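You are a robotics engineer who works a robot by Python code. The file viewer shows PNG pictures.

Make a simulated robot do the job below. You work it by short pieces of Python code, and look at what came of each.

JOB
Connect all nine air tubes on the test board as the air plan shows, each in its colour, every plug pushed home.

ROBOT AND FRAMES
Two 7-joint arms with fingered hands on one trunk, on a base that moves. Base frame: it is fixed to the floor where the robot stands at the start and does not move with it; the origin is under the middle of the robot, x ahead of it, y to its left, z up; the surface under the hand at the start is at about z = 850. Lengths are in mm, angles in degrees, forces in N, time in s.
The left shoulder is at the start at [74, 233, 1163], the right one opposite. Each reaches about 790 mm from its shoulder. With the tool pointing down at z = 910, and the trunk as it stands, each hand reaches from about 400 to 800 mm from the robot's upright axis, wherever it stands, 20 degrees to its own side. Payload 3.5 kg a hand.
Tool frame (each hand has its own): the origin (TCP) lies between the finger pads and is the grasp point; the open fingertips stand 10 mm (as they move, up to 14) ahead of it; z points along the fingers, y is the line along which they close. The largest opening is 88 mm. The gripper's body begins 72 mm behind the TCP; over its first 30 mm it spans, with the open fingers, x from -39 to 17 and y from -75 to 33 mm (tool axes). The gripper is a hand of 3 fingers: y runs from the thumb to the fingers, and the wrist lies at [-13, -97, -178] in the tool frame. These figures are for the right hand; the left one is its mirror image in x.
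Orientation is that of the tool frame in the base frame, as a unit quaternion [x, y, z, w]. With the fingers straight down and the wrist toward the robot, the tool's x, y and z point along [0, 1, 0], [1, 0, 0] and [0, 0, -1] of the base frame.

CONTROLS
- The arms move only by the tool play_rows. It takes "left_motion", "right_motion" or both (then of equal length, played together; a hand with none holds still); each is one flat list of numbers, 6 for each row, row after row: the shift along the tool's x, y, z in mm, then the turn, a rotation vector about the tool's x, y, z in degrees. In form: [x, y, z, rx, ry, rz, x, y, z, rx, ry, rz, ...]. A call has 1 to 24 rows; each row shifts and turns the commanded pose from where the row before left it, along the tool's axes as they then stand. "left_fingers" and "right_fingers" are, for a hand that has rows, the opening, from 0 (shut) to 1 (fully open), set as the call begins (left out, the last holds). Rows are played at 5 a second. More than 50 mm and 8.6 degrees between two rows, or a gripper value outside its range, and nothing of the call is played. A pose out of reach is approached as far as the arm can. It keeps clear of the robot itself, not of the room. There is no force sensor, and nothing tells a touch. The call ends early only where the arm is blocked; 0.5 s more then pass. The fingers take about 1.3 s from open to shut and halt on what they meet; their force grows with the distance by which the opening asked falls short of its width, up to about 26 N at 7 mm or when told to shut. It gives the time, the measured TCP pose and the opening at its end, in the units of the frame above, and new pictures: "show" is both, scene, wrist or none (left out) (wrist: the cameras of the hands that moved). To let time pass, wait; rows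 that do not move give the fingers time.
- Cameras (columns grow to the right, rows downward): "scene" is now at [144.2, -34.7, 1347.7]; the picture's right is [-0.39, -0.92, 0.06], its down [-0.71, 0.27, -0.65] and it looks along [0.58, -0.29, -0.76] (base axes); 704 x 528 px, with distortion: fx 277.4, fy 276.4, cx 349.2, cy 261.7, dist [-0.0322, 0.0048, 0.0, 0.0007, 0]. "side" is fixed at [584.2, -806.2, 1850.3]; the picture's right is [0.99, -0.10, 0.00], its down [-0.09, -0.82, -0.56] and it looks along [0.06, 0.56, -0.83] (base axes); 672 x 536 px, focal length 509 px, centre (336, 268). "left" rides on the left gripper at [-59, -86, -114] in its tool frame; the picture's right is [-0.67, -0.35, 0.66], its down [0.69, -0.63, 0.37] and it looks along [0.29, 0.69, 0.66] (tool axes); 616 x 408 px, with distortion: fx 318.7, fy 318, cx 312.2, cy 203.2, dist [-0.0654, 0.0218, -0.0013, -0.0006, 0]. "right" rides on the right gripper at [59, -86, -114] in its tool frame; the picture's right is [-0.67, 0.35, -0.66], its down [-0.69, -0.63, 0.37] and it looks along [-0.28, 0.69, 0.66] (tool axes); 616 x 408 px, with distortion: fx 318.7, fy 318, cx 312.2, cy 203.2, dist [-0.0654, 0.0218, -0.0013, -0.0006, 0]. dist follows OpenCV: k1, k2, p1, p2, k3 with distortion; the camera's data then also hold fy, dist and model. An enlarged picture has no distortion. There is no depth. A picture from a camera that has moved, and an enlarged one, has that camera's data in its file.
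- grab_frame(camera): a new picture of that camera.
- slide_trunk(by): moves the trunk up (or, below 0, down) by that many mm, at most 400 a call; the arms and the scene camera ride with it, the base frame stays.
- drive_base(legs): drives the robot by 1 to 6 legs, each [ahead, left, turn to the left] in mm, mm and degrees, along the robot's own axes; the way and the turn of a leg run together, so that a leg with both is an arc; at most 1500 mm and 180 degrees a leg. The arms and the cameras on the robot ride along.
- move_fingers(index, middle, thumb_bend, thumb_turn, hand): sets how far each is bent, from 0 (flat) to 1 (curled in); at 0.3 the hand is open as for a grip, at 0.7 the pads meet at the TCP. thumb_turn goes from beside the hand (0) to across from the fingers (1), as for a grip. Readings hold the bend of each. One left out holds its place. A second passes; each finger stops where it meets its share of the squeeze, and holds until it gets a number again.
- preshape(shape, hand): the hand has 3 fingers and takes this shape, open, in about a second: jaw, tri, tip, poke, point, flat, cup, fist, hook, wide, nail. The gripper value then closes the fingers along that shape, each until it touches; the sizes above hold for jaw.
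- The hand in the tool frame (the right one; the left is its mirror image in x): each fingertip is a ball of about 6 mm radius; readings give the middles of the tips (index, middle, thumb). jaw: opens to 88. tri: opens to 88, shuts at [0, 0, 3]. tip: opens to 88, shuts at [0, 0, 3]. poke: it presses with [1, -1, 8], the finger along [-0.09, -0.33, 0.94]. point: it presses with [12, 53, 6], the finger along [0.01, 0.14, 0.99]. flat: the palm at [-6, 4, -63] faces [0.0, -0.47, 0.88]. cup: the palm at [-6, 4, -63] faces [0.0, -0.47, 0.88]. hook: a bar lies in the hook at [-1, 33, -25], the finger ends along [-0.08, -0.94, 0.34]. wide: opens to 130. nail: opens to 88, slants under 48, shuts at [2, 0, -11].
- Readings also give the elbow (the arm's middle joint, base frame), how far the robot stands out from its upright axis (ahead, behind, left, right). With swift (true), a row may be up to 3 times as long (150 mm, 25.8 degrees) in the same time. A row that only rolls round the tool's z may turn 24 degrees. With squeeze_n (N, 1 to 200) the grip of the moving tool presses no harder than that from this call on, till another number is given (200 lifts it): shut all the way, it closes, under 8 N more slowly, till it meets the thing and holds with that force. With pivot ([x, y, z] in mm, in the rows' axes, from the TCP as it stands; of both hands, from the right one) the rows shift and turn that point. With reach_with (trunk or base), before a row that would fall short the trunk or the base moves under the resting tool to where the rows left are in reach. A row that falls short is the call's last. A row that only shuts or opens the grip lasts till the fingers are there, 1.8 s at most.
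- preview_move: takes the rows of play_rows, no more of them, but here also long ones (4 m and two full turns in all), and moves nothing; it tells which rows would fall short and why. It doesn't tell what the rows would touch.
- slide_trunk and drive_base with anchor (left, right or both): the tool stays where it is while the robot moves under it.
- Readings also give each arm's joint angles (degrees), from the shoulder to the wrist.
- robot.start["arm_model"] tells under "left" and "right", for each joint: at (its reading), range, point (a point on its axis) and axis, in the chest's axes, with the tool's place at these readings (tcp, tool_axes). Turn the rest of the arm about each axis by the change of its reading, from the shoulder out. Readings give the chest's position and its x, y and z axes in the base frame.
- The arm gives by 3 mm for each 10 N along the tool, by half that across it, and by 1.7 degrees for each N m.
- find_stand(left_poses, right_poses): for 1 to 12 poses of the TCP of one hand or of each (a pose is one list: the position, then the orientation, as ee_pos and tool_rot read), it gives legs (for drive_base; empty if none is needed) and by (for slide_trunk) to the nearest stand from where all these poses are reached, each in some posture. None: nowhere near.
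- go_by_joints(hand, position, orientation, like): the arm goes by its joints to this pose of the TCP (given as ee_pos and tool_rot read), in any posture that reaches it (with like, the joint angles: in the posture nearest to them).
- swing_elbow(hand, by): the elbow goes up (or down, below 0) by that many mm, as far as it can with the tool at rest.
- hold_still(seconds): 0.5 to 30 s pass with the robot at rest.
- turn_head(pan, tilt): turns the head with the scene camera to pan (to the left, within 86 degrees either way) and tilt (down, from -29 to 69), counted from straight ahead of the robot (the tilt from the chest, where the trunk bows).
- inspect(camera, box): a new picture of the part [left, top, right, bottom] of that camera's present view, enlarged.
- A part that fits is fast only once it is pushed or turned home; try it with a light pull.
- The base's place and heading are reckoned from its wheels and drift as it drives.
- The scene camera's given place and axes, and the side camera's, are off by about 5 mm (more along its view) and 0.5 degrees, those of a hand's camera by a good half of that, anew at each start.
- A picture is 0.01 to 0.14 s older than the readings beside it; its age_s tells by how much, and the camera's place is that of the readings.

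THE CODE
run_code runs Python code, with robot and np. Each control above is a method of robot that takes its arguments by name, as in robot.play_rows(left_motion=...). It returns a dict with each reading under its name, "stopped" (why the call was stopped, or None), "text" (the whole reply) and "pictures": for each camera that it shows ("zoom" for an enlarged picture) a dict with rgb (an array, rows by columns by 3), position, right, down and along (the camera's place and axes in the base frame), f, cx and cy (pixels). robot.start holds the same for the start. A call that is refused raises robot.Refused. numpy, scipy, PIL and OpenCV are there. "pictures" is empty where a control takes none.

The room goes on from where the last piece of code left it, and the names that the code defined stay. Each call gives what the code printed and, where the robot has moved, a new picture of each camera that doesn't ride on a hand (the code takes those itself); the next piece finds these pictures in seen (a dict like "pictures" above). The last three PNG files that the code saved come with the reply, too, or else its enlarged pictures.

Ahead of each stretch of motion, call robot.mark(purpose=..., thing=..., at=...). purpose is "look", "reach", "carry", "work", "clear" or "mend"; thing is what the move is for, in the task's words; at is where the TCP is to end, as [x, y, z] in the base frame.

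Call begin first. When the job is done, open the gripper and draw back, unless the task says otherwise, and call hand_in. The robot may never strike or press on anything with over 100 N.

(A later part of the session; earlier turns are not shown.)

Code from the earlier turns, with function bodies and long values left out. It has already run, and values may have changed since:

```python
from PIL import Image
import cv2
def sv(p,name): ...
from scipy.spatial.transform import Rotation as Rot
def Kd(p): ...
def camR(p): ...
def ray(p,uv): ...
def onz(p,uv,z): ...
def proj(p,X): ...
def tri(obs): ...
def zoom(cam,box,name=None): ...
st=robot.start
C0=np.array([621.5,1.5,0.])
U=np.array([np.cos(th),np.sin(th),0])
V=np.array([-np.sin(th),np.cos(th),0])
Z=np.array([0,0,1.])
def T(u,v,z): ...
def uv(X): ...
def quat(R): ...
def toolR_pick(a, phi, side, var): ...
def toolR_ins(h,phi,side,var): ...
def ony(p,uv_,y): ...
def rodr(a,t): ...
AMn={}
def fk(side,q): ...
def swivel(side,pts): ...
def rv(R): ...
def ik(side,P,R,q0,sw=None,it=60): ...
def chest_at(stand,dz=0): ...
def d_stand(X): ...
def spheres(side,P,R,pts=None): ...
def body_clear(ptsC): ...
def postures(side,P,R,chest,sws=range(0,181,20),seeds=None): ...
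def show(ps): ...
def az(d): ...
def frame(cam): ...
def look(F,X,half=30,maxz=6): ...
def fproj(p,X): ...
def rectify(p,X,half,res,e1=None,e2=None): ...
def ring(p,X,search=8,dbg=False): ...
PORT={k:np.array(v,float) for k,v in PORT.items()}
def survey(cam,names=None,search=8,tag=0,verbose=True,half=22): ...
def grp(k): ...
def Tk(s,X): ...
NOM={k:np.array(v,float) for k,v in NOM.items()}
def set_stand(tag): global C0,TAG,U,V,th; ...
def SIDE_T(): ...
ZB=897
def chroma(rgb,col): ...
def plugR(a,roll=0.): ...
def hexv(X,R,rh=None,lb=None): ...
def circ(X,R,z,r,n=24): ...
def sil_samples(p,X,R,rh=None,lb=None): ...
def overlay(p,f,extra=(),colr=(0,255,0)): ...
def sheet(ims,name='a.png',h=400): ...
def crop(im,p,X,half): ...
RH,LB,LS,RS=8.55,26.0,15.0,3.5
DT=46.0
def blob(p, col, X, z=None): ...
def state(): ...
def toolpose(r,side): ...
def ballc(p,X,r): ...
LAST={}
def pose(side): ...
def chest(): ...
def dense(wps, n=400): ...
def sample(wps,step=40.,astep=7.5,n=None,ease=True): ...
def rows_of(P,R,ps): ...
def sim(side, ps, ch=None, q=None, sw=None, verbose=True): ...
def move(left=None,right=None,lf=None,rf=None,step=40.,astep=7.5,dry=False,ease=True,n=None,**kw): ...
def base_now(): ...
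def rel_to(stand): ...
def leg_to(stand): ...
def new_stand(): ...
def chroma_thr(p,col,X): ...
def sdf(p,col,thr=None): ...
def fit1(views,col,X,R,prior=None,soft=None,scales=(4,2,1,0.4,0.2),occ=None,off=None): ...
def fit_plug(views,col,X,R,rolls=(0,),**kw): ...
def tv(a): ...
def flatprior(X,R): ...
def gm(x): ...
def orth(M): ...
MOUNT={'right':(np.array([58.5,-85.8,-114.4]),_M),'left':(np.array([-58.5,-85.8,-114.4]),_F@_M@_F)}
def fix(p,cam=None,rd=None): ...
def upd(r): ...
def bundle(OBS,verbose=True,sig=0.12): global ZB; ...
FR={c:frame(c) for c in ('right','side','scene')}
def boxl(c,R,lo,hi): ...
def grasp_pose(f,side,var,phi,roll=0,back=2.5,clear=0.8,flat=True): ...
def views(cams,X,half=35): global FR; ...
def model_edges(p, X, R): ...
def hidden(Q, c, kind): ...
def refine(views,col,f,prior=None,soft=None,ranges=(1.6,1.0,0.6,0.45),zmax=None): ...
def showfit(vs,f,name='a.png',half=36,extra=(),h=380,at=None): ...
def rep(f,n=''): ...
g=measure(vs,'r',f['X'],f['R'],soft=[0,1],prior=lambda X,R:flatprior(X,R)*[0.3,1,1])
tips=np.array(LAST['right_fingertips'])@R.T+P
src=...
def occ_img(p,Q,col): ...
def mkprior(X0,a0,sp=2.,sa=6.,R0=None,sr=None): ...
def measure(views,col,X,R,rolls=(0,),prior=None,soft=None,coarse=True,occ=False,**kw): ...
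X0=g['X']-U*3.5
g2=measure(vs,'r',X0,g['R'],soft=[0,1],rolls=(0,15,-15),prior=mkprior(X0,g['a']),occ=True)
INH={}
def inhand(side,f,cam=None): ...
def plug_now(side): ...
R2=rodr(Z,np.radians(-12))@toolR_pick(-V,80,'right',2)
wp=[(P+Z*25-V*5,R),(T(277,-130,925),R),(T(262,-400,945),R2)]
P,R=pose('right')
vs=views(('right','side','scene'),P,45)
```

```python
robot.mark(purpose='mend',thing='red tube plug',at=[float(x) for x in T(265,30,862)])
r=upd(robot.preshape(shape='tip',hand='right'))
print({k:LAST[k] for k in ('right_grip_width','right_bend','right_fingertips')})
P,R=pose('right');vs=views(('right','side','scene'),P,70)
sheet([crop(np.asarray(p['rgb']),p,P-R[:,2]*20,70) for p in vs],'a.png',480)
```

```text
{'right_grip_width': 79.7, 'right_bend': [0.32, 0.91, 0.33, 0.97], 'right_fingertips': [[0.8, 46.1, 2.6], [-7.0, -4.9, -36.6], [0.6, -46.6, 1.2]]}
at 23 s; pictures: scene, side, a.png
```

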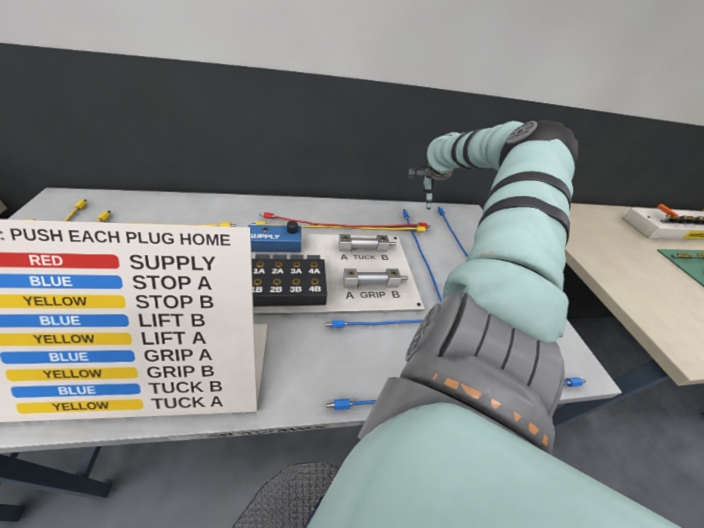

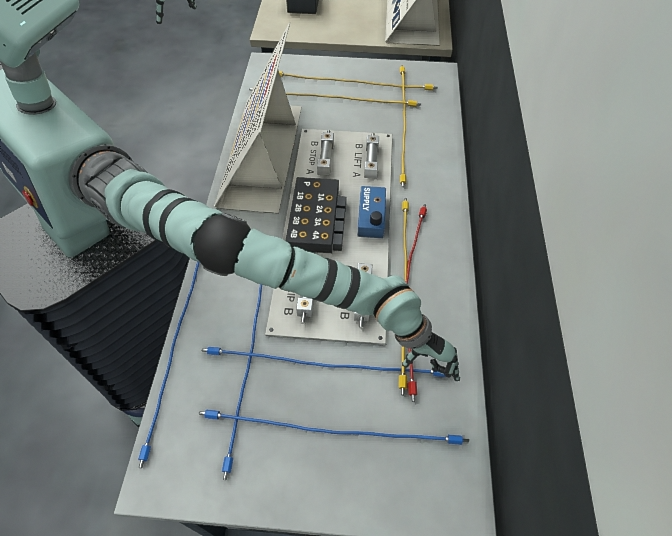

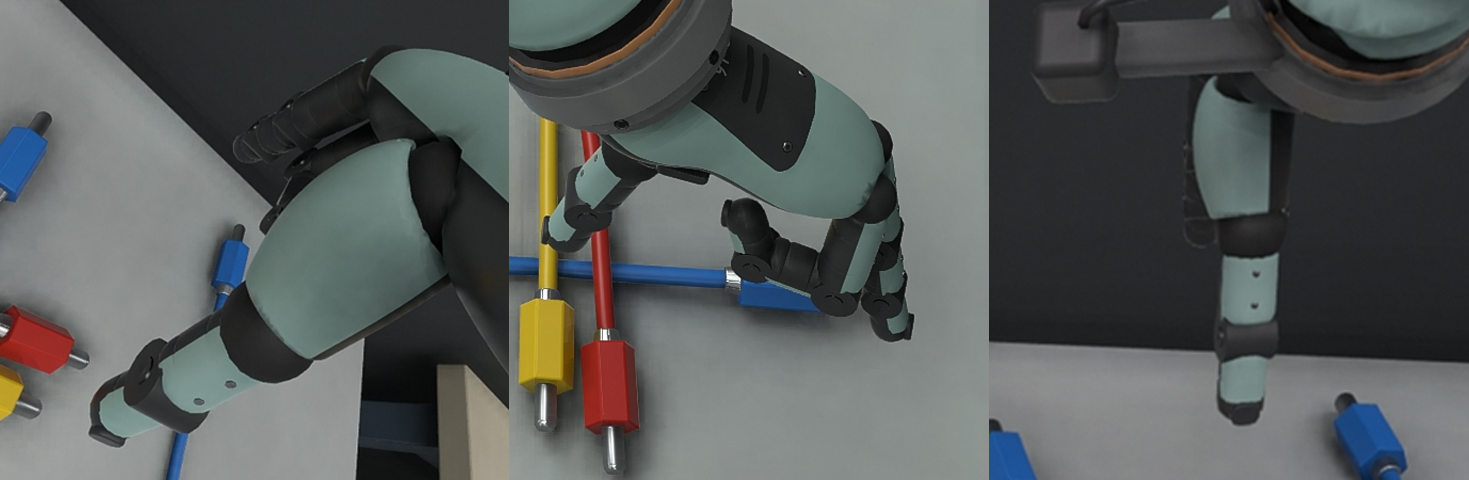

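```python
FR={c:frame(c) for c in ('scene','side')}
X=onz(FR['side'],(423,213),858);vs=[look(FR[c],X,45) for c in ('scene','side')]
X=onz(vs[1],blob(vs[1],'r',X),858);f=measure(vs,'r',X,plugR(az(84)),prior=flatprior,soft=[0,1]);rep(f);showfit(vs,f,h=300)
def grasp_pose(f,side,var,phi,roll=0,back=2.0,ball=8.3,flat=True):
    a=f['a'].copy()
    if flat: a[2]=0;a/=np.linalg.norm(a)
    R=toolR_pick(a,phi,side,var)
    if roll:
        Rr=rodr(a,np.radians(roll))
        if (Rr@R[:,1])[2]*roll<0: Rr=Rr.T      # roll>0: thumb side down
        R=Rr@R
    M=np.array([0,-0.5,2.5])
    P=f['X']-a*back-R@M+Z*(ball-7.5)
    return P,R
Pg,Rg=grasp_pose(f,'right',1,50,roll=2);print(uv(Pg))
P,R=pose('right')
wp=[(T(250,-150,985),orth(R+2*Rg)),(Pg+Z*60,Rg),(Pg+Z*22,Rg)]
PS=move(right=wp,dry=True)
```

```text
[263.57  64.54 858.23] a [0.212, 0.977, -0.004] tip [269.5   91.9  858.13] inl 0.56 n 75 sc 5.8 sd [0.87 0.25 0.7 ] [0.81 0.65 1.38] off [[0.0, 0.0], [0.0, -0.3]]
[263.23  60.92 860.96]
sim right rows 15 stand 198 table 40 lim 28 body 304 err 0.1 q [ 35.  69. -30.  73.  49. -43. 111.] sw 78
every row is in reach
right fingertips at the last pose, as now bent (base frame): [[936.0, -3.0, 886.0], [876.0, -14.0, 911.0], [845.0, 32.0, 883.0]]
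at 28 s; pictures: scene, side, a.png
```

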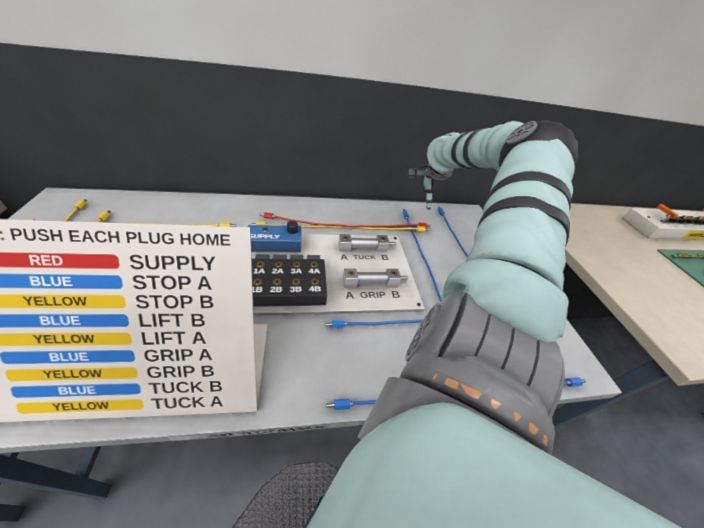

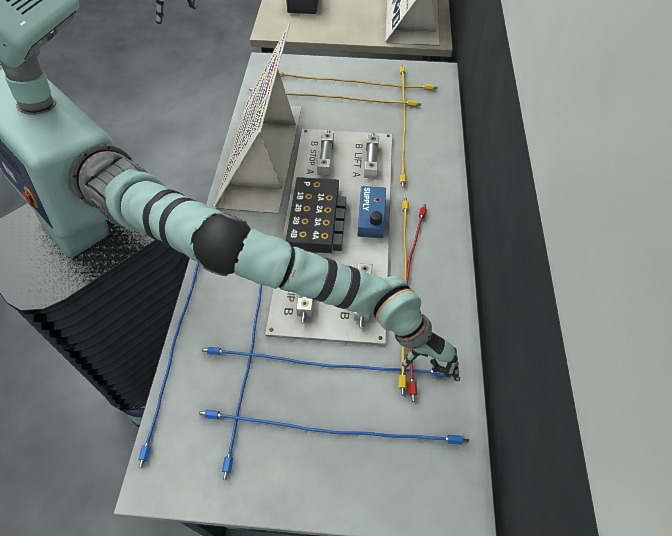

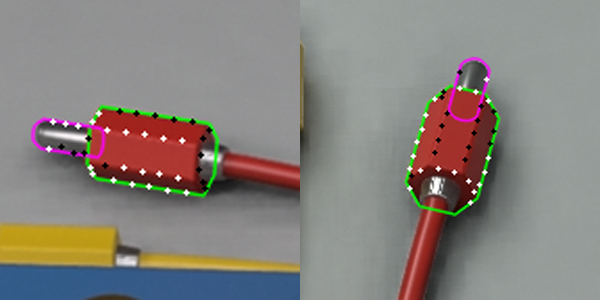

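```python
src=r'''
DONE={}
def d_board(X):
    X=np.atleast_2d(X)-C0;Q=np.c_[X@U,X@V,X[:,2]-ZB];d=[]
    B=[((-64,-86,-50),(47,124,0)),((47,-80,-50),(68,80,-12)),((103,-30,-50),(166,103,4))]+[((u-15,v0,-50),(u+15,v1,-2)) for u in (0,125) for v0,v1 in ((-262,-129),(169,302))]+[((-84,-322,-50),(186,356,-38))]
    for lo,hi in B: d.append(np.linalg.norm(np.maximum(0,np.maximum(np.array(lo)-Q,Q-np.array(hi))),axis=1))
    d.append(np.hypot(np.maximum(0,np.hypot(Q[:,0]-144,Q[:,1]+6)-15),np.maximum(0,Q[:,2]-24)))
    for k in DONE: d.append(np.hypot(np.maximum(0,np.hypot(*(Q[:,:2]-NOM[k][:2]).T)-9),np.maximum(0,Q[:,2]-NOM[k][2]-32)))
    return np.min(d,0)
HS=np.array([[63,-97,-125,20],[30,-80,-130,10],[-13,-64,-134,43],[-13,-82,-158,45],[-10,-38,-105,26],[-8,-12,-88,22],[-5,10,-72,20],[8,25,-52,10],[-14,25,-50,10],[3,31,-25,8],[-14,22,-17,8],[-10,0,-22,8],[8,-45,-70,15],[3,-33,-38,9],[1,-22,-12,7.5],[1,25,-6,7.5]],float)
def sim(side,ps,ch=None,q=None,sw=None,verbose=True):
    pc,Rc=ch or chest();q=np.array(LAST[side+'_joint angles'] if q is None else q,float);lim=AMn[side]['lim'];worst=[1e9,1e9,1e9,1e9,1e9,0];wb=-1
    for P,R in ps:
        q,e=ik(side,Rc.T@(P-pc),Rc.T@R,q,sw,30);pts=fk(side,q)[2];S=spheres(side,P,R,pts@Rc.T+pc);db=d_board(S[:,:3])-S[:,3]
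        if db.min()<worst[2]: wb=db.argmin()
        worst=[min(worst[0],(d_stand(S[:,:3])-S[:,3]).min()),min(worst[1],(S[:,2]-S[:,3]).min()-(ZB-DT)),min(worst[2],db.min()),min(worst[3],np.minimum(q-lim[:,0],lim[:,1]-q).min()),min(worst[4],body_clear(pts)),max(worst[5],e)]
    if verbose: print('sim',side,'rows',len(ps),'stand %.0f table %.0f board %.0f lim %.0f body %.0f err %.1f'%tuple(worst),'(part %d)'%wb,'q',q.round(),'sw %.0f'%swivel(side,pts))
    return q
'''
exec(src);open('lib_mv.py','a').write(src)
Pg,Rg=grasp_pose(f,'right',1,54,roll=2)
wp=[(T(250,-150,985),orth(R+2*Rg)),(Pg+Z*60,Rg),(Pg+Z*22,Rg)]
sim('right',sample([pose('right')]+wp)+[(Pg,Rg)])
robot.mark(purpose='mend',thing='red tube plug',at=[float(x) for x in Pg])
r=move(right=wp,rf=0.35)
print({k:LAST[k] for k in ('time_s','right_grip_width','right_bend','right_fingertips')})
vs=views(('right',),f['X'])
g=measure(vs,'r',f['X'],f['R'],prior=lambda X,R:flatprior(X,R)*[0.7,1,1]);rep(g)
P,R=FR['right']['tool'];tips=np.array(LAST['right_fingertips'])@R.T+P
showfit(vs,g,extra=[ballc(vs[0],t,6) for t in tips],h=450)
```

```text
sim right rows 16 stand 192 table 9 board 1 lim 28 body 300 err 0.1 (part 2) q [ 37.  67. -33.  70.  49. -45. 109.] sw 78
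right at [261.86  61.12 884.5 ] miss [-1.36  0.31  1.43] 0.25 deg grip 30.6 q [ 38  72 -34  74  52 -48 112] elbow [ -47. -246. 1071.]
{'time_s': 31.8, 'right_grip_width': 30.6, 'right_bend': [0.55, 0.93, 0.55, 1.0], 'right_fingertips': [[0.4, 20.4, 4.3], [-7.4, -3.2, -38.7], [-0.5, -21.6, 2.2]]}
 [262.81  65.75 858.37] a [0.218, 0.976, -0.005] tip [268.91  93.08 858.24] inl 0.88 n 17 sc 7.2 sd [1.09 0.52 1.83] [2.8  1.71 1.9 ] off [[0.0, 0.0]]
at 32 s; pictures: scene, side, a.png
```

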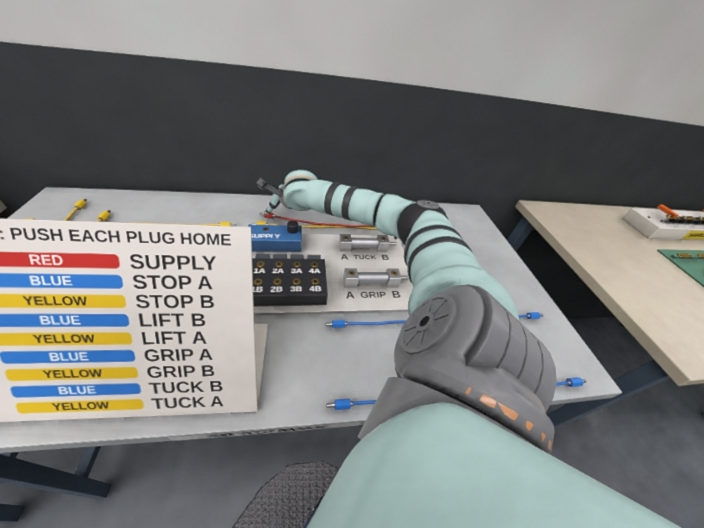

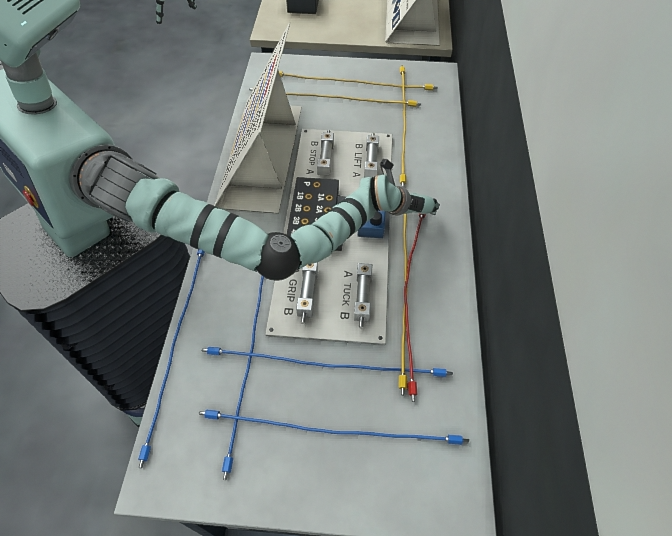

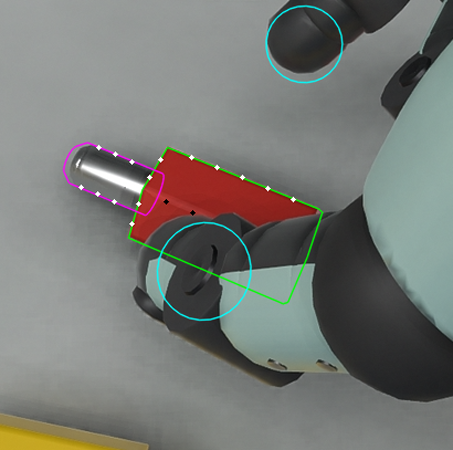

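```python
f=g;Pg,Rg=grasp_pose(f,'right',1,55,roll=2.5,ball=7.8);print(uv(Pg))
r=move(right=[(Pg,Rg)],step=12)
print({k:LAST[k] for k in ('time_s','right_grip_width','right_fingertips')})
vs=views(('right',),f['X'])
g=measure(vs,'r',f['X'],f['R'],prior=lambda X,R:flatprior(X,R)*[0.7,1,1],occ=True);rep(g)
P,R=FR['right']['tool'];tips=np.array(LAST['right_fingertips'])@R.T+P
print('tips rel plug',[(t-g['X'])@g['R'] for t in tips])
showfit(vs,g,extra=[ballc(vs[0],t,6) for t in tips],h=450)
```

```text
[262.46  62.31 860.74]
right at [263.57  62.34 862.3 ] miss [ 1.1  -0.17  1.56] 0.30 deg grip 30.6 q [ 38  69 -35  72  48 -47 113] elbow [ -51. -242. 1053.]
{'time_s': 32.7, 'right_grip_width': 30.6, 'right_fingertips': [[0.4, 20.4, 4.3], [-7.4, -3.2, -38.7], [-0.5, -21.6, 2.2]]}
 [264.39  66.44 857.75] a [0.209, 0.978, 0.008] tip [270.25  93.82 857.99] inl 0.85 n 34 sc 11.2 sd [0.5  0.42 0.77] [1.95 1.44 1.1 ] off [[0.0, 0.0]]
tips rel plug [array([-20.62,   2.15,  -1.57]), array([  4.59,  31.97, -32.27]), array([21.41,  1.58, -3.07])]
at 33 s; pictures: scene, side, a.png
```

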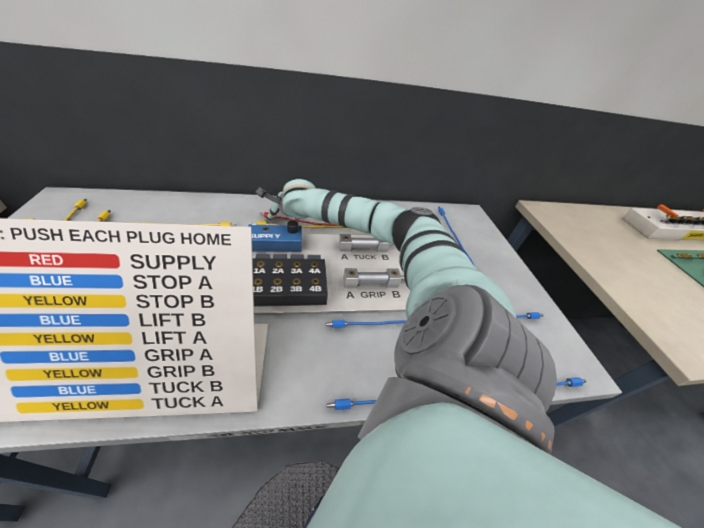

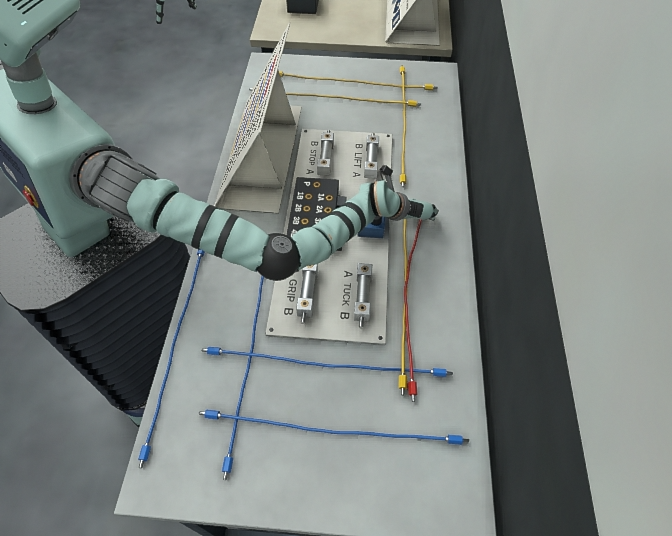

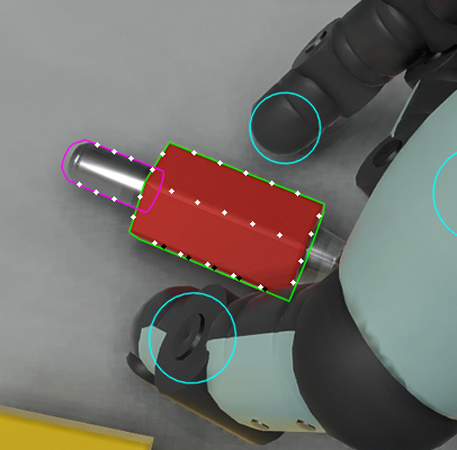

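```python
def nudge(side,d,rows=1,**kw):
    P,R=pose(side);row=[float(x) for x in R.T@np.array(d,float)/rows]+[0,0,0]
    r=upd(robot.play_rows(**{side+'_motion':row*rows},**kw));P2,R2=pose(side)
    print('t',LAST['time_s'],'asked',tv(np.array(d,float)),'went',tv(P2-P),'at',uv(P2),'grip',LAST[side+'_grip_width'],LAST[side+'_fingertips'][::2]);return r
def quick(side,col,X,R,rolls=(0,),sp=2.,sa=8.,half=35,coarse=True):
    # one enlarged picture of the hand camera round the fingertips
    global FR
    F=FRAME0[side];P,Rt=pose(side);m,Rm=MOUNT[side];F=fix({**{k:F[k] for k in('f','fy','cx','cy','dist','rgb')},'raw':(P+Rt@m,Rt@Rm)},side)
    p=look(F,X,half);FR[side]=p
    g=measure([p],col,X,R,rolls=rolls,prior=mkprior(X,R[:,2],sp,sa),occ=True,coarse=coarse);return p,g
FRAME0={s:st['pictures'][s] for s in ('left','right')}
def hstate(side,g):
    P,R=FR[side]['tool'];c=R.T@(g['X']-P);Rh=R.T@g['R'];t=np.array(LAST[side+'_fingertips'])[::2];pin=(t[0]-t[1])/np.linalg.norm(t[0]-t[1]);d=Rh.T@pin
    print('  centre',c,'phi %.1f yaw %.1f'%(np.degrees(np.arctan2(abs(Rh[0,2]),Rh[2,2])),np.degrees(np.arcsin(Rh[1,2]))),'off-flat %.0f'%(np.degrees(np.arctan2(d[1],d[0]))%60-30),'tips in plug',((t-c)@Rh).round(1).tolist(),'inl %.2f n %d'%(g['inl'],g.get('n',0)))
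    INH[side]=(c,Rh)
nudge('right',-Z*2.2)
r=upd(robot.play_rows(right_motion=[0]*6,right_fingers=0.0,squeeze_n=12));print(LAST['time_s'],LAST['right_grip_width'],LAST['right_fingertips'])
p1,g1=quick('right','r',g['X'],g['R'],rolls=(0,15,-15));hstate('right',g1)
nudge('right',Z*12,2)
p2,g2=quick('right','r',*plug_now('right'),rolls=(0,15,-15));hstate('right',g2)
sheet([crop(overlay(p,g_),p,g_['X'],34) for p,g_ in ((p1,g1),(p2,g2))],'a.png',420)
```

```text
t 33.1 asked [ 0.   0.  -2.2] went [-0.27 -0.76 -0.4 ] at [263.3   61.58 861.9 ] grip 30.6 [[0.4, 20.4, 4.3], [-0.5, -21.6, 2.2]]
34.6 9.1 [[0.3, 10.1, 2.1], [-6.8, -3.5, -43.8], [1.5, -13.3, 2.9]]
  centre [ 1.25 -1.08  5.5 ] phi 55.3 yaw -2.2 off-flat -28 tips in plug [[-11.2, 1.8, -3.1], [12.2, 2.8, -0.8]] inl 0.95 n 19
t 35.5 asked [ 0.  0. 12.] went [-0.34  0.75  8.8 ] at [262.97  62.85 871.1 ] grip 9.6 [[0.8, 9.0, 3.1], [1.3, -13.1, 2.9]]
  centre [ 0.68 -1.41  5.24] phi 54.4 yaw -2.5 off-flat -26 tips in plug [[-10.4, 1.2, -1.6], [11.6, 2.9, -0.4]] inl 0.95 n 19
at 35 s; pictures: scene, side, a.png
```

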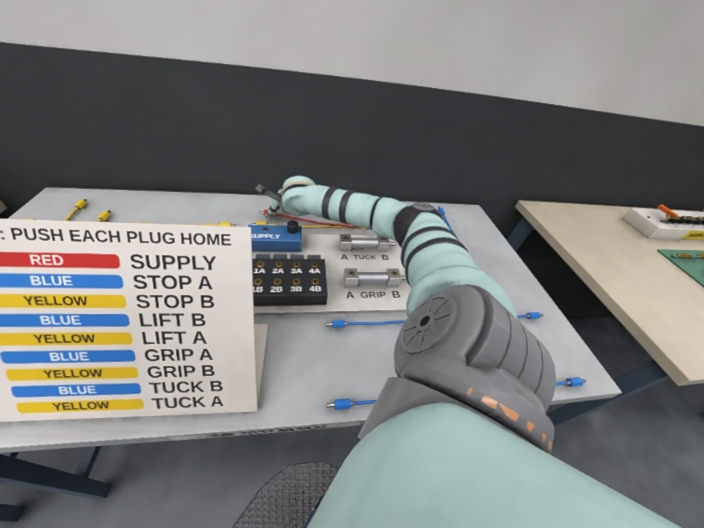

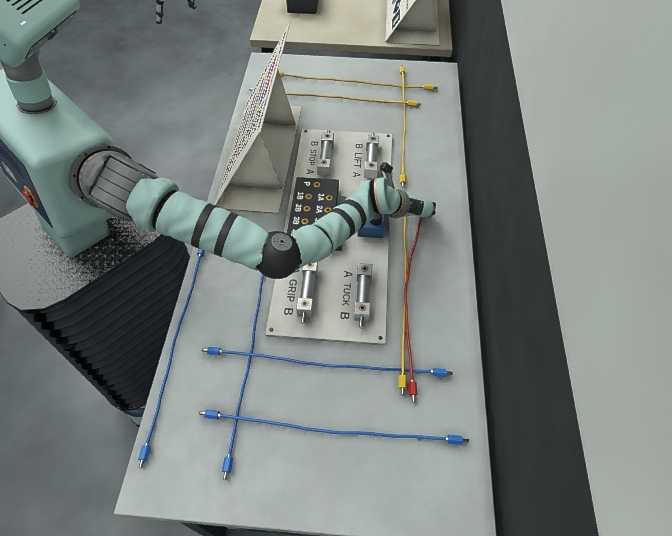

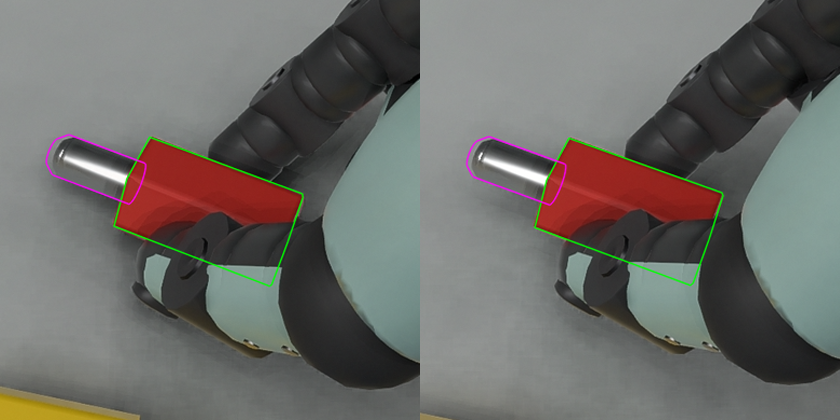

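```python
P,R=pose('right');tips=np.array(LAST['right_fingertips'])@R.T+P
FR={c:frame(c) for c in ('right','scene','side')}
pa=look(FR['scene'],T(165,-10,925),60);pb=look(FR['scene'],P,35);pc_=look(FR['side'],P,40);pd=look(FR['right'],P,30)
fl=P+R@np.array([-13,-64,-134.]);ax=R@np.array([0,.602,.799]);Rf=plugR(ax)
sheet([crop(overlay(pa,None,[circ(fl,Rf,0,40),circ(fl,Rf,15,40),circ(T(144,-6,ZB+23),np.eye(3),0,14)]),pa,T(165,-10,925),60)]+[crop(overlay(p,None,[ballc(p,t,6) for t in tips]),p,P,32) for p in (pb,pc_,pd)],'a.png',400)
print(pa['age_s'])
```

```text
0.032
at 35 s; pictures: a.png
```

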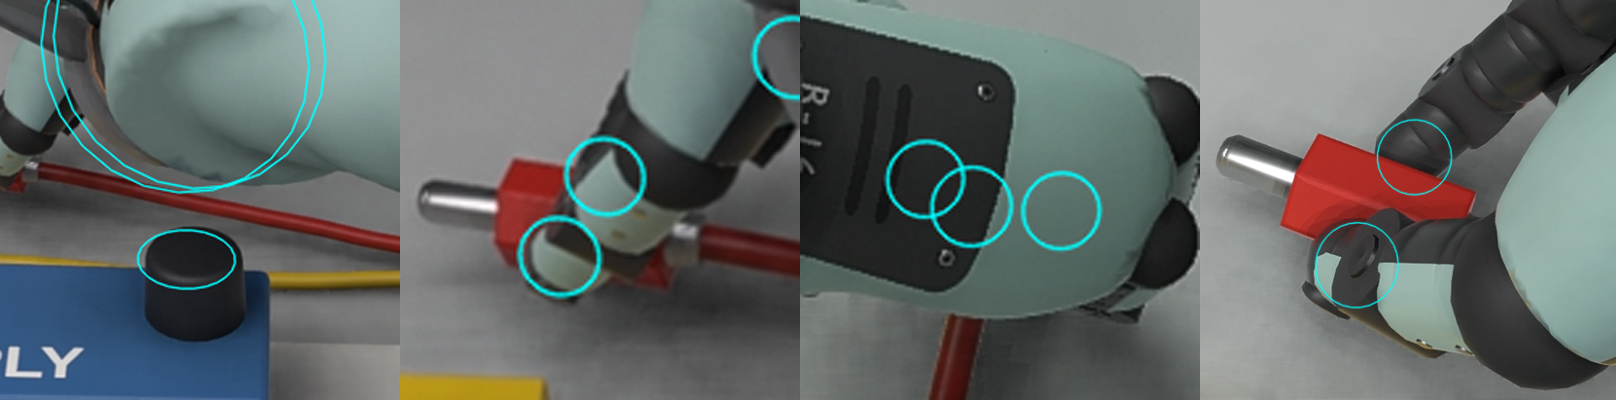

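```python
r=upd(robot.hold_still(seconds=3));print(LAST['time_s'],LAST['right_grip_width'],LAST['right_fingertips'],LAST['right_bend'])
p3,g3=quick('right','r',*plug_now('right'),rolls=(0,15,-15));hstate('right',g3)
sheet([crop(overlay(p,g_),p,g_['X'],34) for p,g_ in ((p2,g2),(p3,g3))],'a.png',420)
```

```text
38.5 7.6 [[0.9, 10.3, 3.8], [-7.0, -1.5, -48.6], [1.2, -12.6, 3.5]] [0.64, 1.0, 0.65, 1.0]
  centre [ 1.09 -1.46  5.67] phi 54.9 yaw 1.1 off-flat -27 tips in plug [[-11.8, 1.1, -1.0], [11.1, 2.2, -1.4]] inl 0.95 n 19
at 38 s; pictures: scene, side, a.png
```

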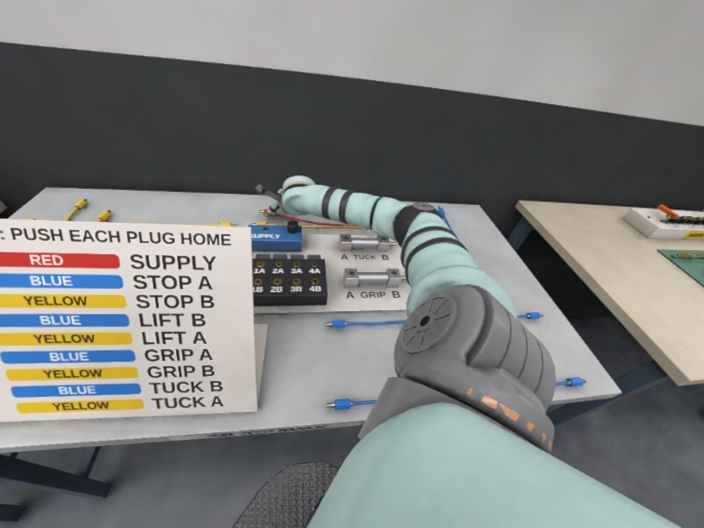

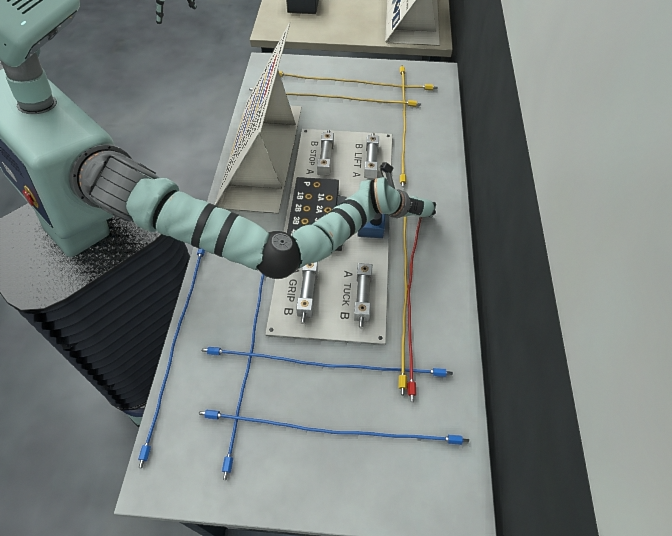

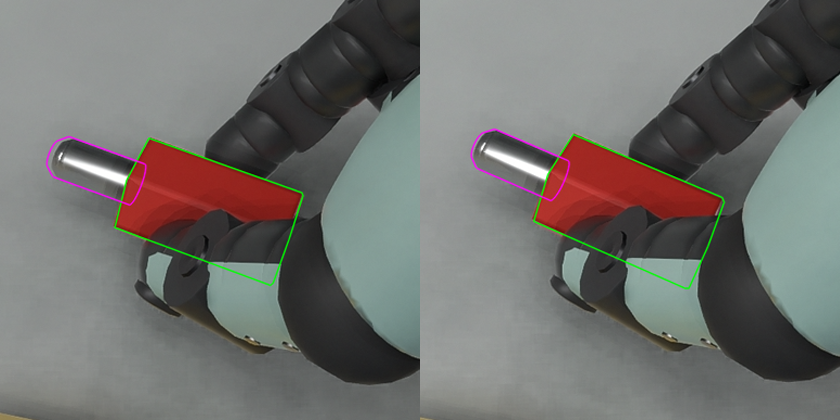

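```python
def tool_for(side,Xp,Rp): 
    c,Rh=INH[side];R=Rp@Rh.T;return Xp-R@c,R
def ins_pose(side,port,lean,h,aim=None):
    # tool pose with the held plug upright, its tip h above the port; lean: azimuth of the hand's -z
    c,Rh=INH[side];a=Rh[:,2];z=np.array([0,0,1.]);e=z-a*(a@z);e/=np.linalg.norm(e)
    hd=-az(lean);R=np.array([-Z,hd,np.cross(-Z,hd)]).T@np.array([a,e,np.cross(a,e)])
    X=(T(*PORT[port]) if aim is None else aim)+Z*(h+LB/2+LS);return X-R@c,R
P,R=pose('right')
Pi,Ri=ins_pose('right','P',228,25)
R1=rodr(np.cross(az(78),Z),np.radians(12))@R
wp=[(P+Z*60+U*4,R),(T(280,20,1080),R1),(T(278,-25,1225),R1)]
ps=sample([(P,R)]+wp);q=sim('right',ps)
ps2=sample([wp[-1],(T(60,60,1060),Rot.from_matrix([R1,Ri]).mean([1,4]).as_matrix()),(Pi+Z*30,Ri),(Pi,Ri)]);sim('right',ps2,q=q)
for P_,R_ in ps2[::3]: print(uv(P_).round(),'tube exit',tv(-R_@INH['right'][1][:,2]),'wrist',tv(R_@[-13,-97,-178]).round())
robot.mark(purpose='carry',thing='red tube',at=[float(x) for x in Pi-Z*40])
r=move(right=wp,step=35)
print(LAST['time_s'],LAST['right_fingertips'])
p3,g3=quick('right','r',*plug_now('right'),rolls=(0,15,-15));hstate('right',g3);showfit([p3],g3)
```

```text
sim right rows 11 stand 190 table 38 board 28 lim 50 body 306 err 0.0 (part 2) q [ 56.  97. -23.  71.  97. -68.  92.] sw 70
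sim right rows 26 stand 54 table 78 board 52 lim 20 body 260 err 0.2 (part 15) q [  6.  58.   7. 123.  96. -58. -70.] sw 56
[ 278.  -25. 1225.] tube exit [-0.19 -0.96 -0.2 ] wrist [-131. -115.  105.]
[ 274.  -24. 1222.] tube exit [ 0.09 -0.99 -0.06] wrist [-127. -132.   88.]
[ 265.  -21. 1216.] tube exit [ 0.31 -0.94  0.14] wrist [-115. -149.   75.]
[ 251.  -16. 1206.] tube exit [ 0.45 -0.81  0.37] wrist [ -98. -164.   69.]
[ 229.   -8. 1192.] tube exit [ 0.49 -0.62  0.61] wrist [ -76. -175.   70.]
[ 197.    4. 1168.] tube exit [ 0.41 -0.41  0.81] wrist [ -54. -179.   78.]
[ 142.   26. 1126.] tube exit [ 0.24 -0.19  0.95] wrist [ -34. -177.   93.]
[  55.   62. 1056.] tube exit [ 0.06 -0.03  1.  ] wrist [ -22. -169.  111.]
[-14. 100. 974.] tube exit [ 0. -0.  1.] wrist [ -20. -166.  115.]
right at [ 278.75  -24.95 1226.6 ] miss [ 0.74 -0.08  1.6 ] 0.33 deg grip 0.0 q [ 54  97 -20  72  97 -69  92] elbow [ -61. -296. 1212.]
41.3 [[1.9, 0.7, 3.0], [-8.2, -2.6, -47.9], [-2.2, -5.3, 1.9]]
  centre [ 1.15 -1.44  5.68] phi 55.0 yaw 1.2 off-flat 10 tips in plug [[1.5, 3.1, -0.9], [2.6, -2.9, -5.0]] inl 0.00 n 2
at 41 s; pictures: scene, side, a.png
```

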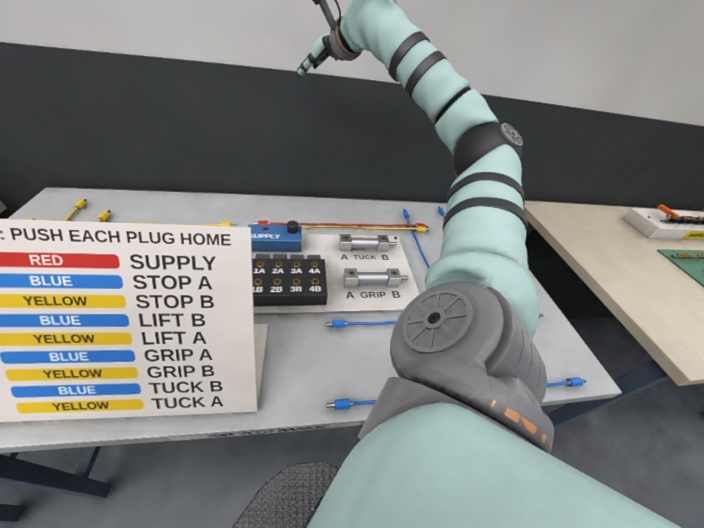

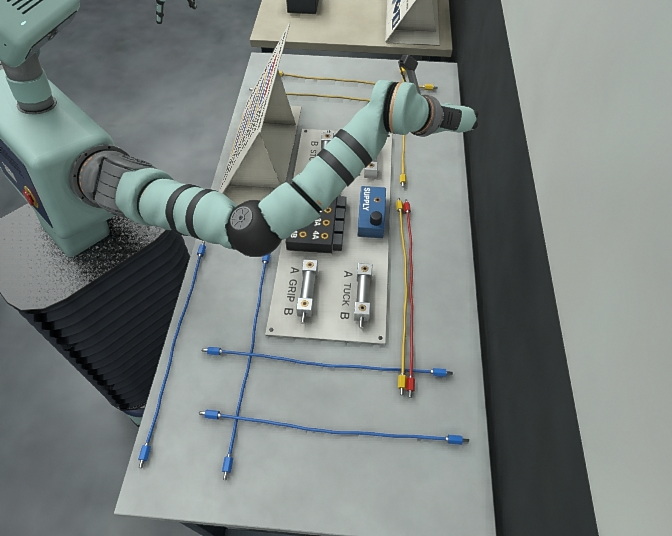

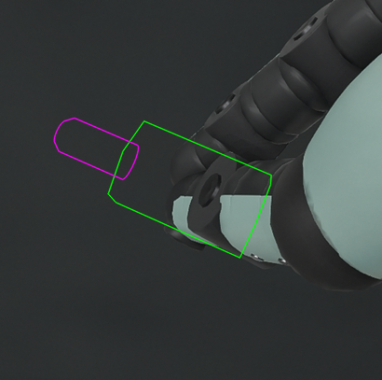

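```python
FR={c:frame(c) for c in ('scene','side')}
pa=look(FR['side'],T(222,75,858),45);pb=look(FR['side'],T(225,-395,858),45);pc_=look(FR['scene'],T(222,75,858),45);pd=look(FR['scene'],T(225,-395,858),45)
sheet([crop(np.asarray(p['rgb']),p,X,42) for p,X in ((pa,T(222,75,858)),(pb,T(225,-395,858)),(pc_,T(222,75,858)),(pd,T(225,-395,858)))],'a.png',400)
P,R=pose('right');pe=look(FR['scene'],P-R[:,2]*20,45);sv(pe,'b.png')
```

```text
at 41 s; pictures: a.png, b.png
```

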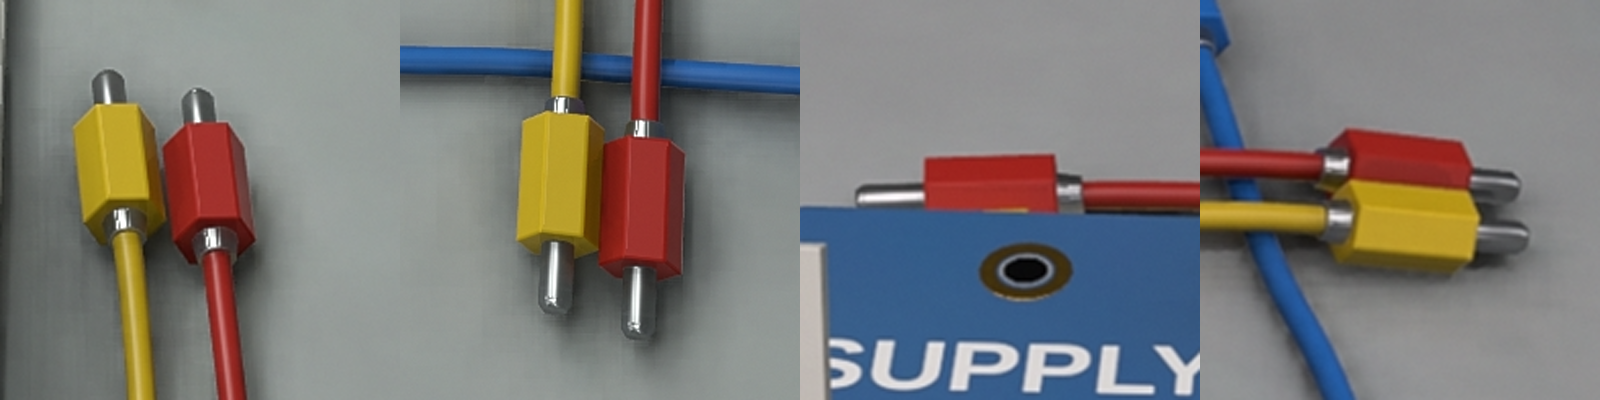

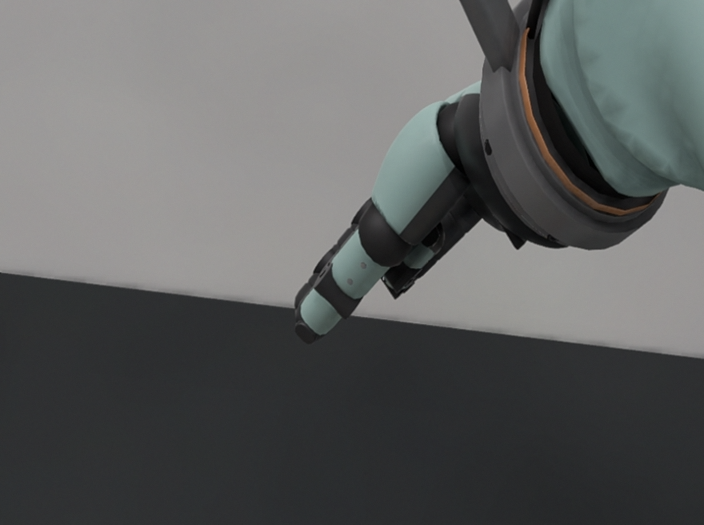

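```python
robot.mark(purpose='mend',thing='red tube plug',at=[float(x) for x in T(245,42,861)])
r=upd(robot.preshape(shape='nail',hand='right'))
print({k:LAST[k] for k in ('right_grip_width','right_bend','right_fingertips')})
FR={c:frame(c) for c in ('scene','side')}
pa=look(FR['side'],T(220,55,858),55)
fy=measure([pa],'y',onz(pa,blob(pa,'y',T(205,78,858)),858),plugR(az(95)),prior=flatprior);rep(fy,'yellow')
fr=measure([pa],'r',onz(pa,blob(pa,'r',T(228,72,858)),858),plugR(az(95)),prior=flatprior);rep(fr,'red')
def topview(p,Xc,half,z,res=0.25):
    Xc=np.array(Xc,float);Xc[2]=z;im,g=rectify(p,Xc,half,res,-V,-U);im=im.copy();c=uv(Xc)
    st_=20 if half<=90 else 50
    for t in np.arange(-800,800,st_):
        i=int((c[1]-t+half)/res);j=int((c[0]-t+half)/res)
        if 0<i<len(g): cv2.line(im,(i,0),(i,8),(255,255,255));cv2.putText(im,str(t),(i-10,20),0,0.35,(255,255,255))
        if 0<j<len(g): cv2.line(im,(0,j),(8,j),(255,255,255));cv2.putText(im,str(t),(10,j+4),0,0.35,(255,255,255))
    return im
Image.fromarray(topview(pa,T(222,50,0),55,856,0.22)).save('a.png')
```

```text
{'right_grip_width': 79.0, 'right_bend': [0.32, 0.93, 0.36, 0.98], 'right_fingertips': [[-0.2, 46.0, 3.7], [-8.3, -3.2, -39.4], [-0.4, -44.0, 1.4]]}
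yellow [204.75  80.64 858.2 ] a [-0.105, 0.994, -0.011] tip [201.81 108.48 857.9 ] inl 0.57 n 35 sc 3.2 sd [0.46 0.9  1.14] [1.27 0.74 1.68] off [[0.0, 0.0]]
red [223.45  77.02 858.22] a [-0.098, 0.995, -0.014] tip [220.72 104.88 857.82] inl 0.58 n 36 sc 3.9 sd [0.46 0.88 1.13] [1.21 0.73 1.61] off [[0.0, 0.0]]
at 43 s; pictures: scene, side, a.png
```

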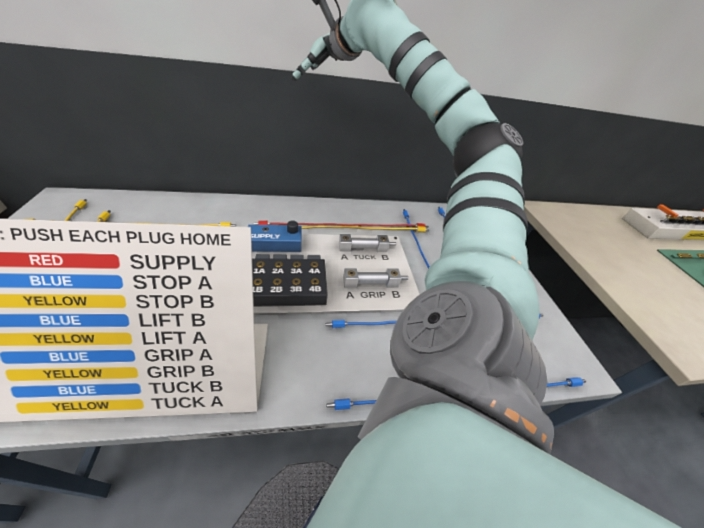

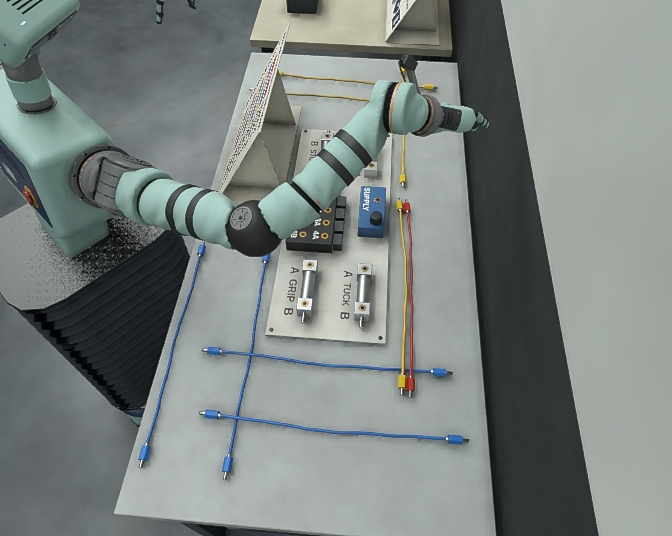

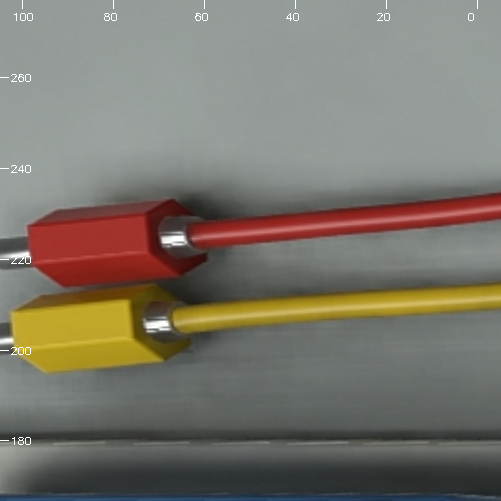

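```python
Rr=toolR_pick(az(92),62,'right',1)
Pth=T(218,46,ZB-DT+9.5);Pr=Pth-Rr@np.array([0,-36,2.])
wp=[(Pr+Z*90,Rr),(Pr+Z*20,Rr)]
sim('right',sample([pose('right')]+wp)+[(Pr,Rr),(Pr+U*40,Rr)])
r=move(right=wp,rf=0.7)
print({k:LAST[k] for k in ('time_s','right_grip_width','right_bend','right_fingertips')})
P,R=pose('right');tips=np.array(LAST['right_fingertips'])@R.T+P;print([uv(t) for t in tips])
vs=views(('right','scene'),T(220,60,865),45)
sheet([crop(overlay(p,None,[ballc(p,t,6) for t in tips]+[circ(tips[2]*[1,1,0]+Z*857,np.eye(3),0,6),circ(T(218,46,857),np.eye(3),0,1)]),p,T(220,60,865),45) for p in vs],'a.png',450)
```

```text
sim right rows 12 stand 170 table 10 board 23 lim 46 body 295 err 0.0 (part 2) q [ 47.  64. -33.  48.  81. -43.  58.] sw 73
right at [253.46  46.81 881.2 ] miss [-0.46  0.58 -0.6 ] 0.28 deg grip 61.7 q [ 38  73 -33  70  73 -47  79] elbow [ -48. -256. 1075.]
{'time_s': 47.8, 'right_grip_width': 61.7, 'right_bend': [0.44, 0.93, 0.38, 1.0], 'right_fingertips': [[-0.4, 36.7, -1.8], [-6.4, -2.9, -40.1], [0.5, -37.3, -4.0]]}
[array([290.18,  47.02, 882.57]), array([251.52,  22.36, 913.69]), array([216.24,  43.97, 885.01])]
at 48 s; pictures: scene, side, a.png
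```

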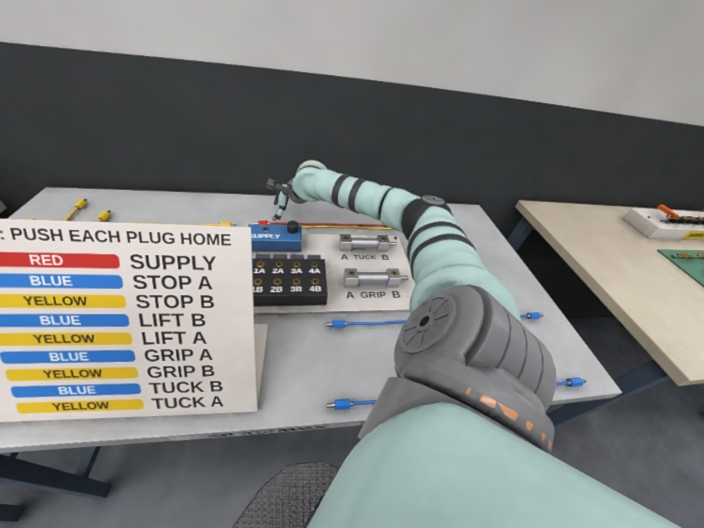

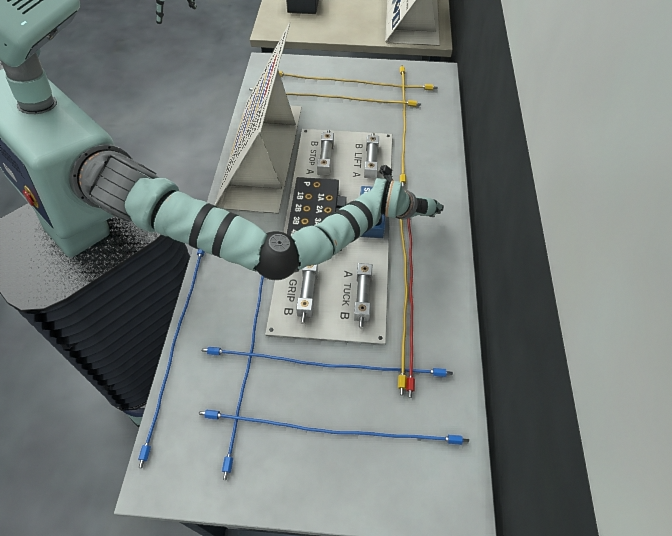

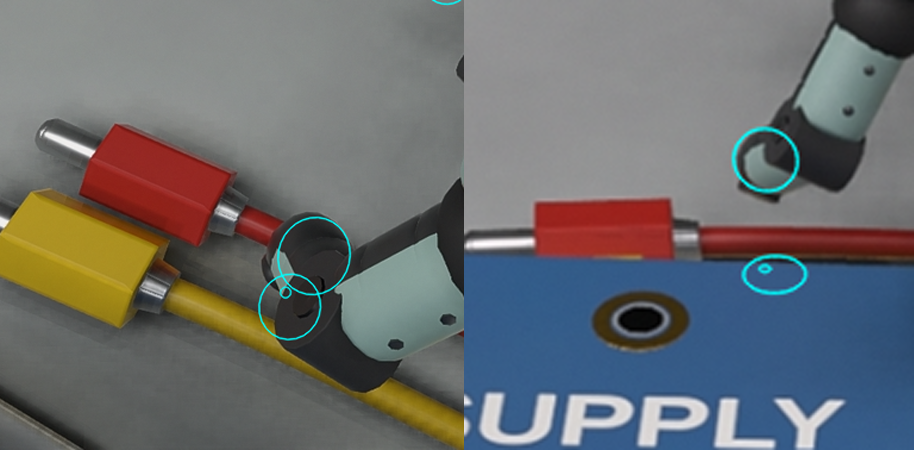

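```python
P,R=pose('right');d=T(219,44,ZB-DT+9.8)-tips[2];print(tv(d))
ps=[(P+d*0.6,R),(P+d,R),(P+d,R)]+[(P+d+U*k,R) for k in (6,15,25,35,40,40)]+[(P+d+U*36+Z*12,R),(P+d+U*22+Z*26+V*15,R),(P+d+U*15+Z*30+V*25,R)]
sim('right',ps)
r=upd(robot.play_rows(right_motion=rows_of(P,R,ps)));print(uv(pose('right')[0]))
FR={c:frame(c) for c in ('right',)};p=look(FR['right'],T(255,70,858),60);sv(p,'a.png')
```

```text
[  2.76   0.03 -24.67]
sim right rows 12 stand 166 table 4 board 21 lim 44 body 293 err 0.3 (part 2) q [ 47.  68. -35.  59.  75. -48.  73.] sw 76
[272.05  71.69 887.  ]
at 51 s; pictures: scene, side, a.png
```

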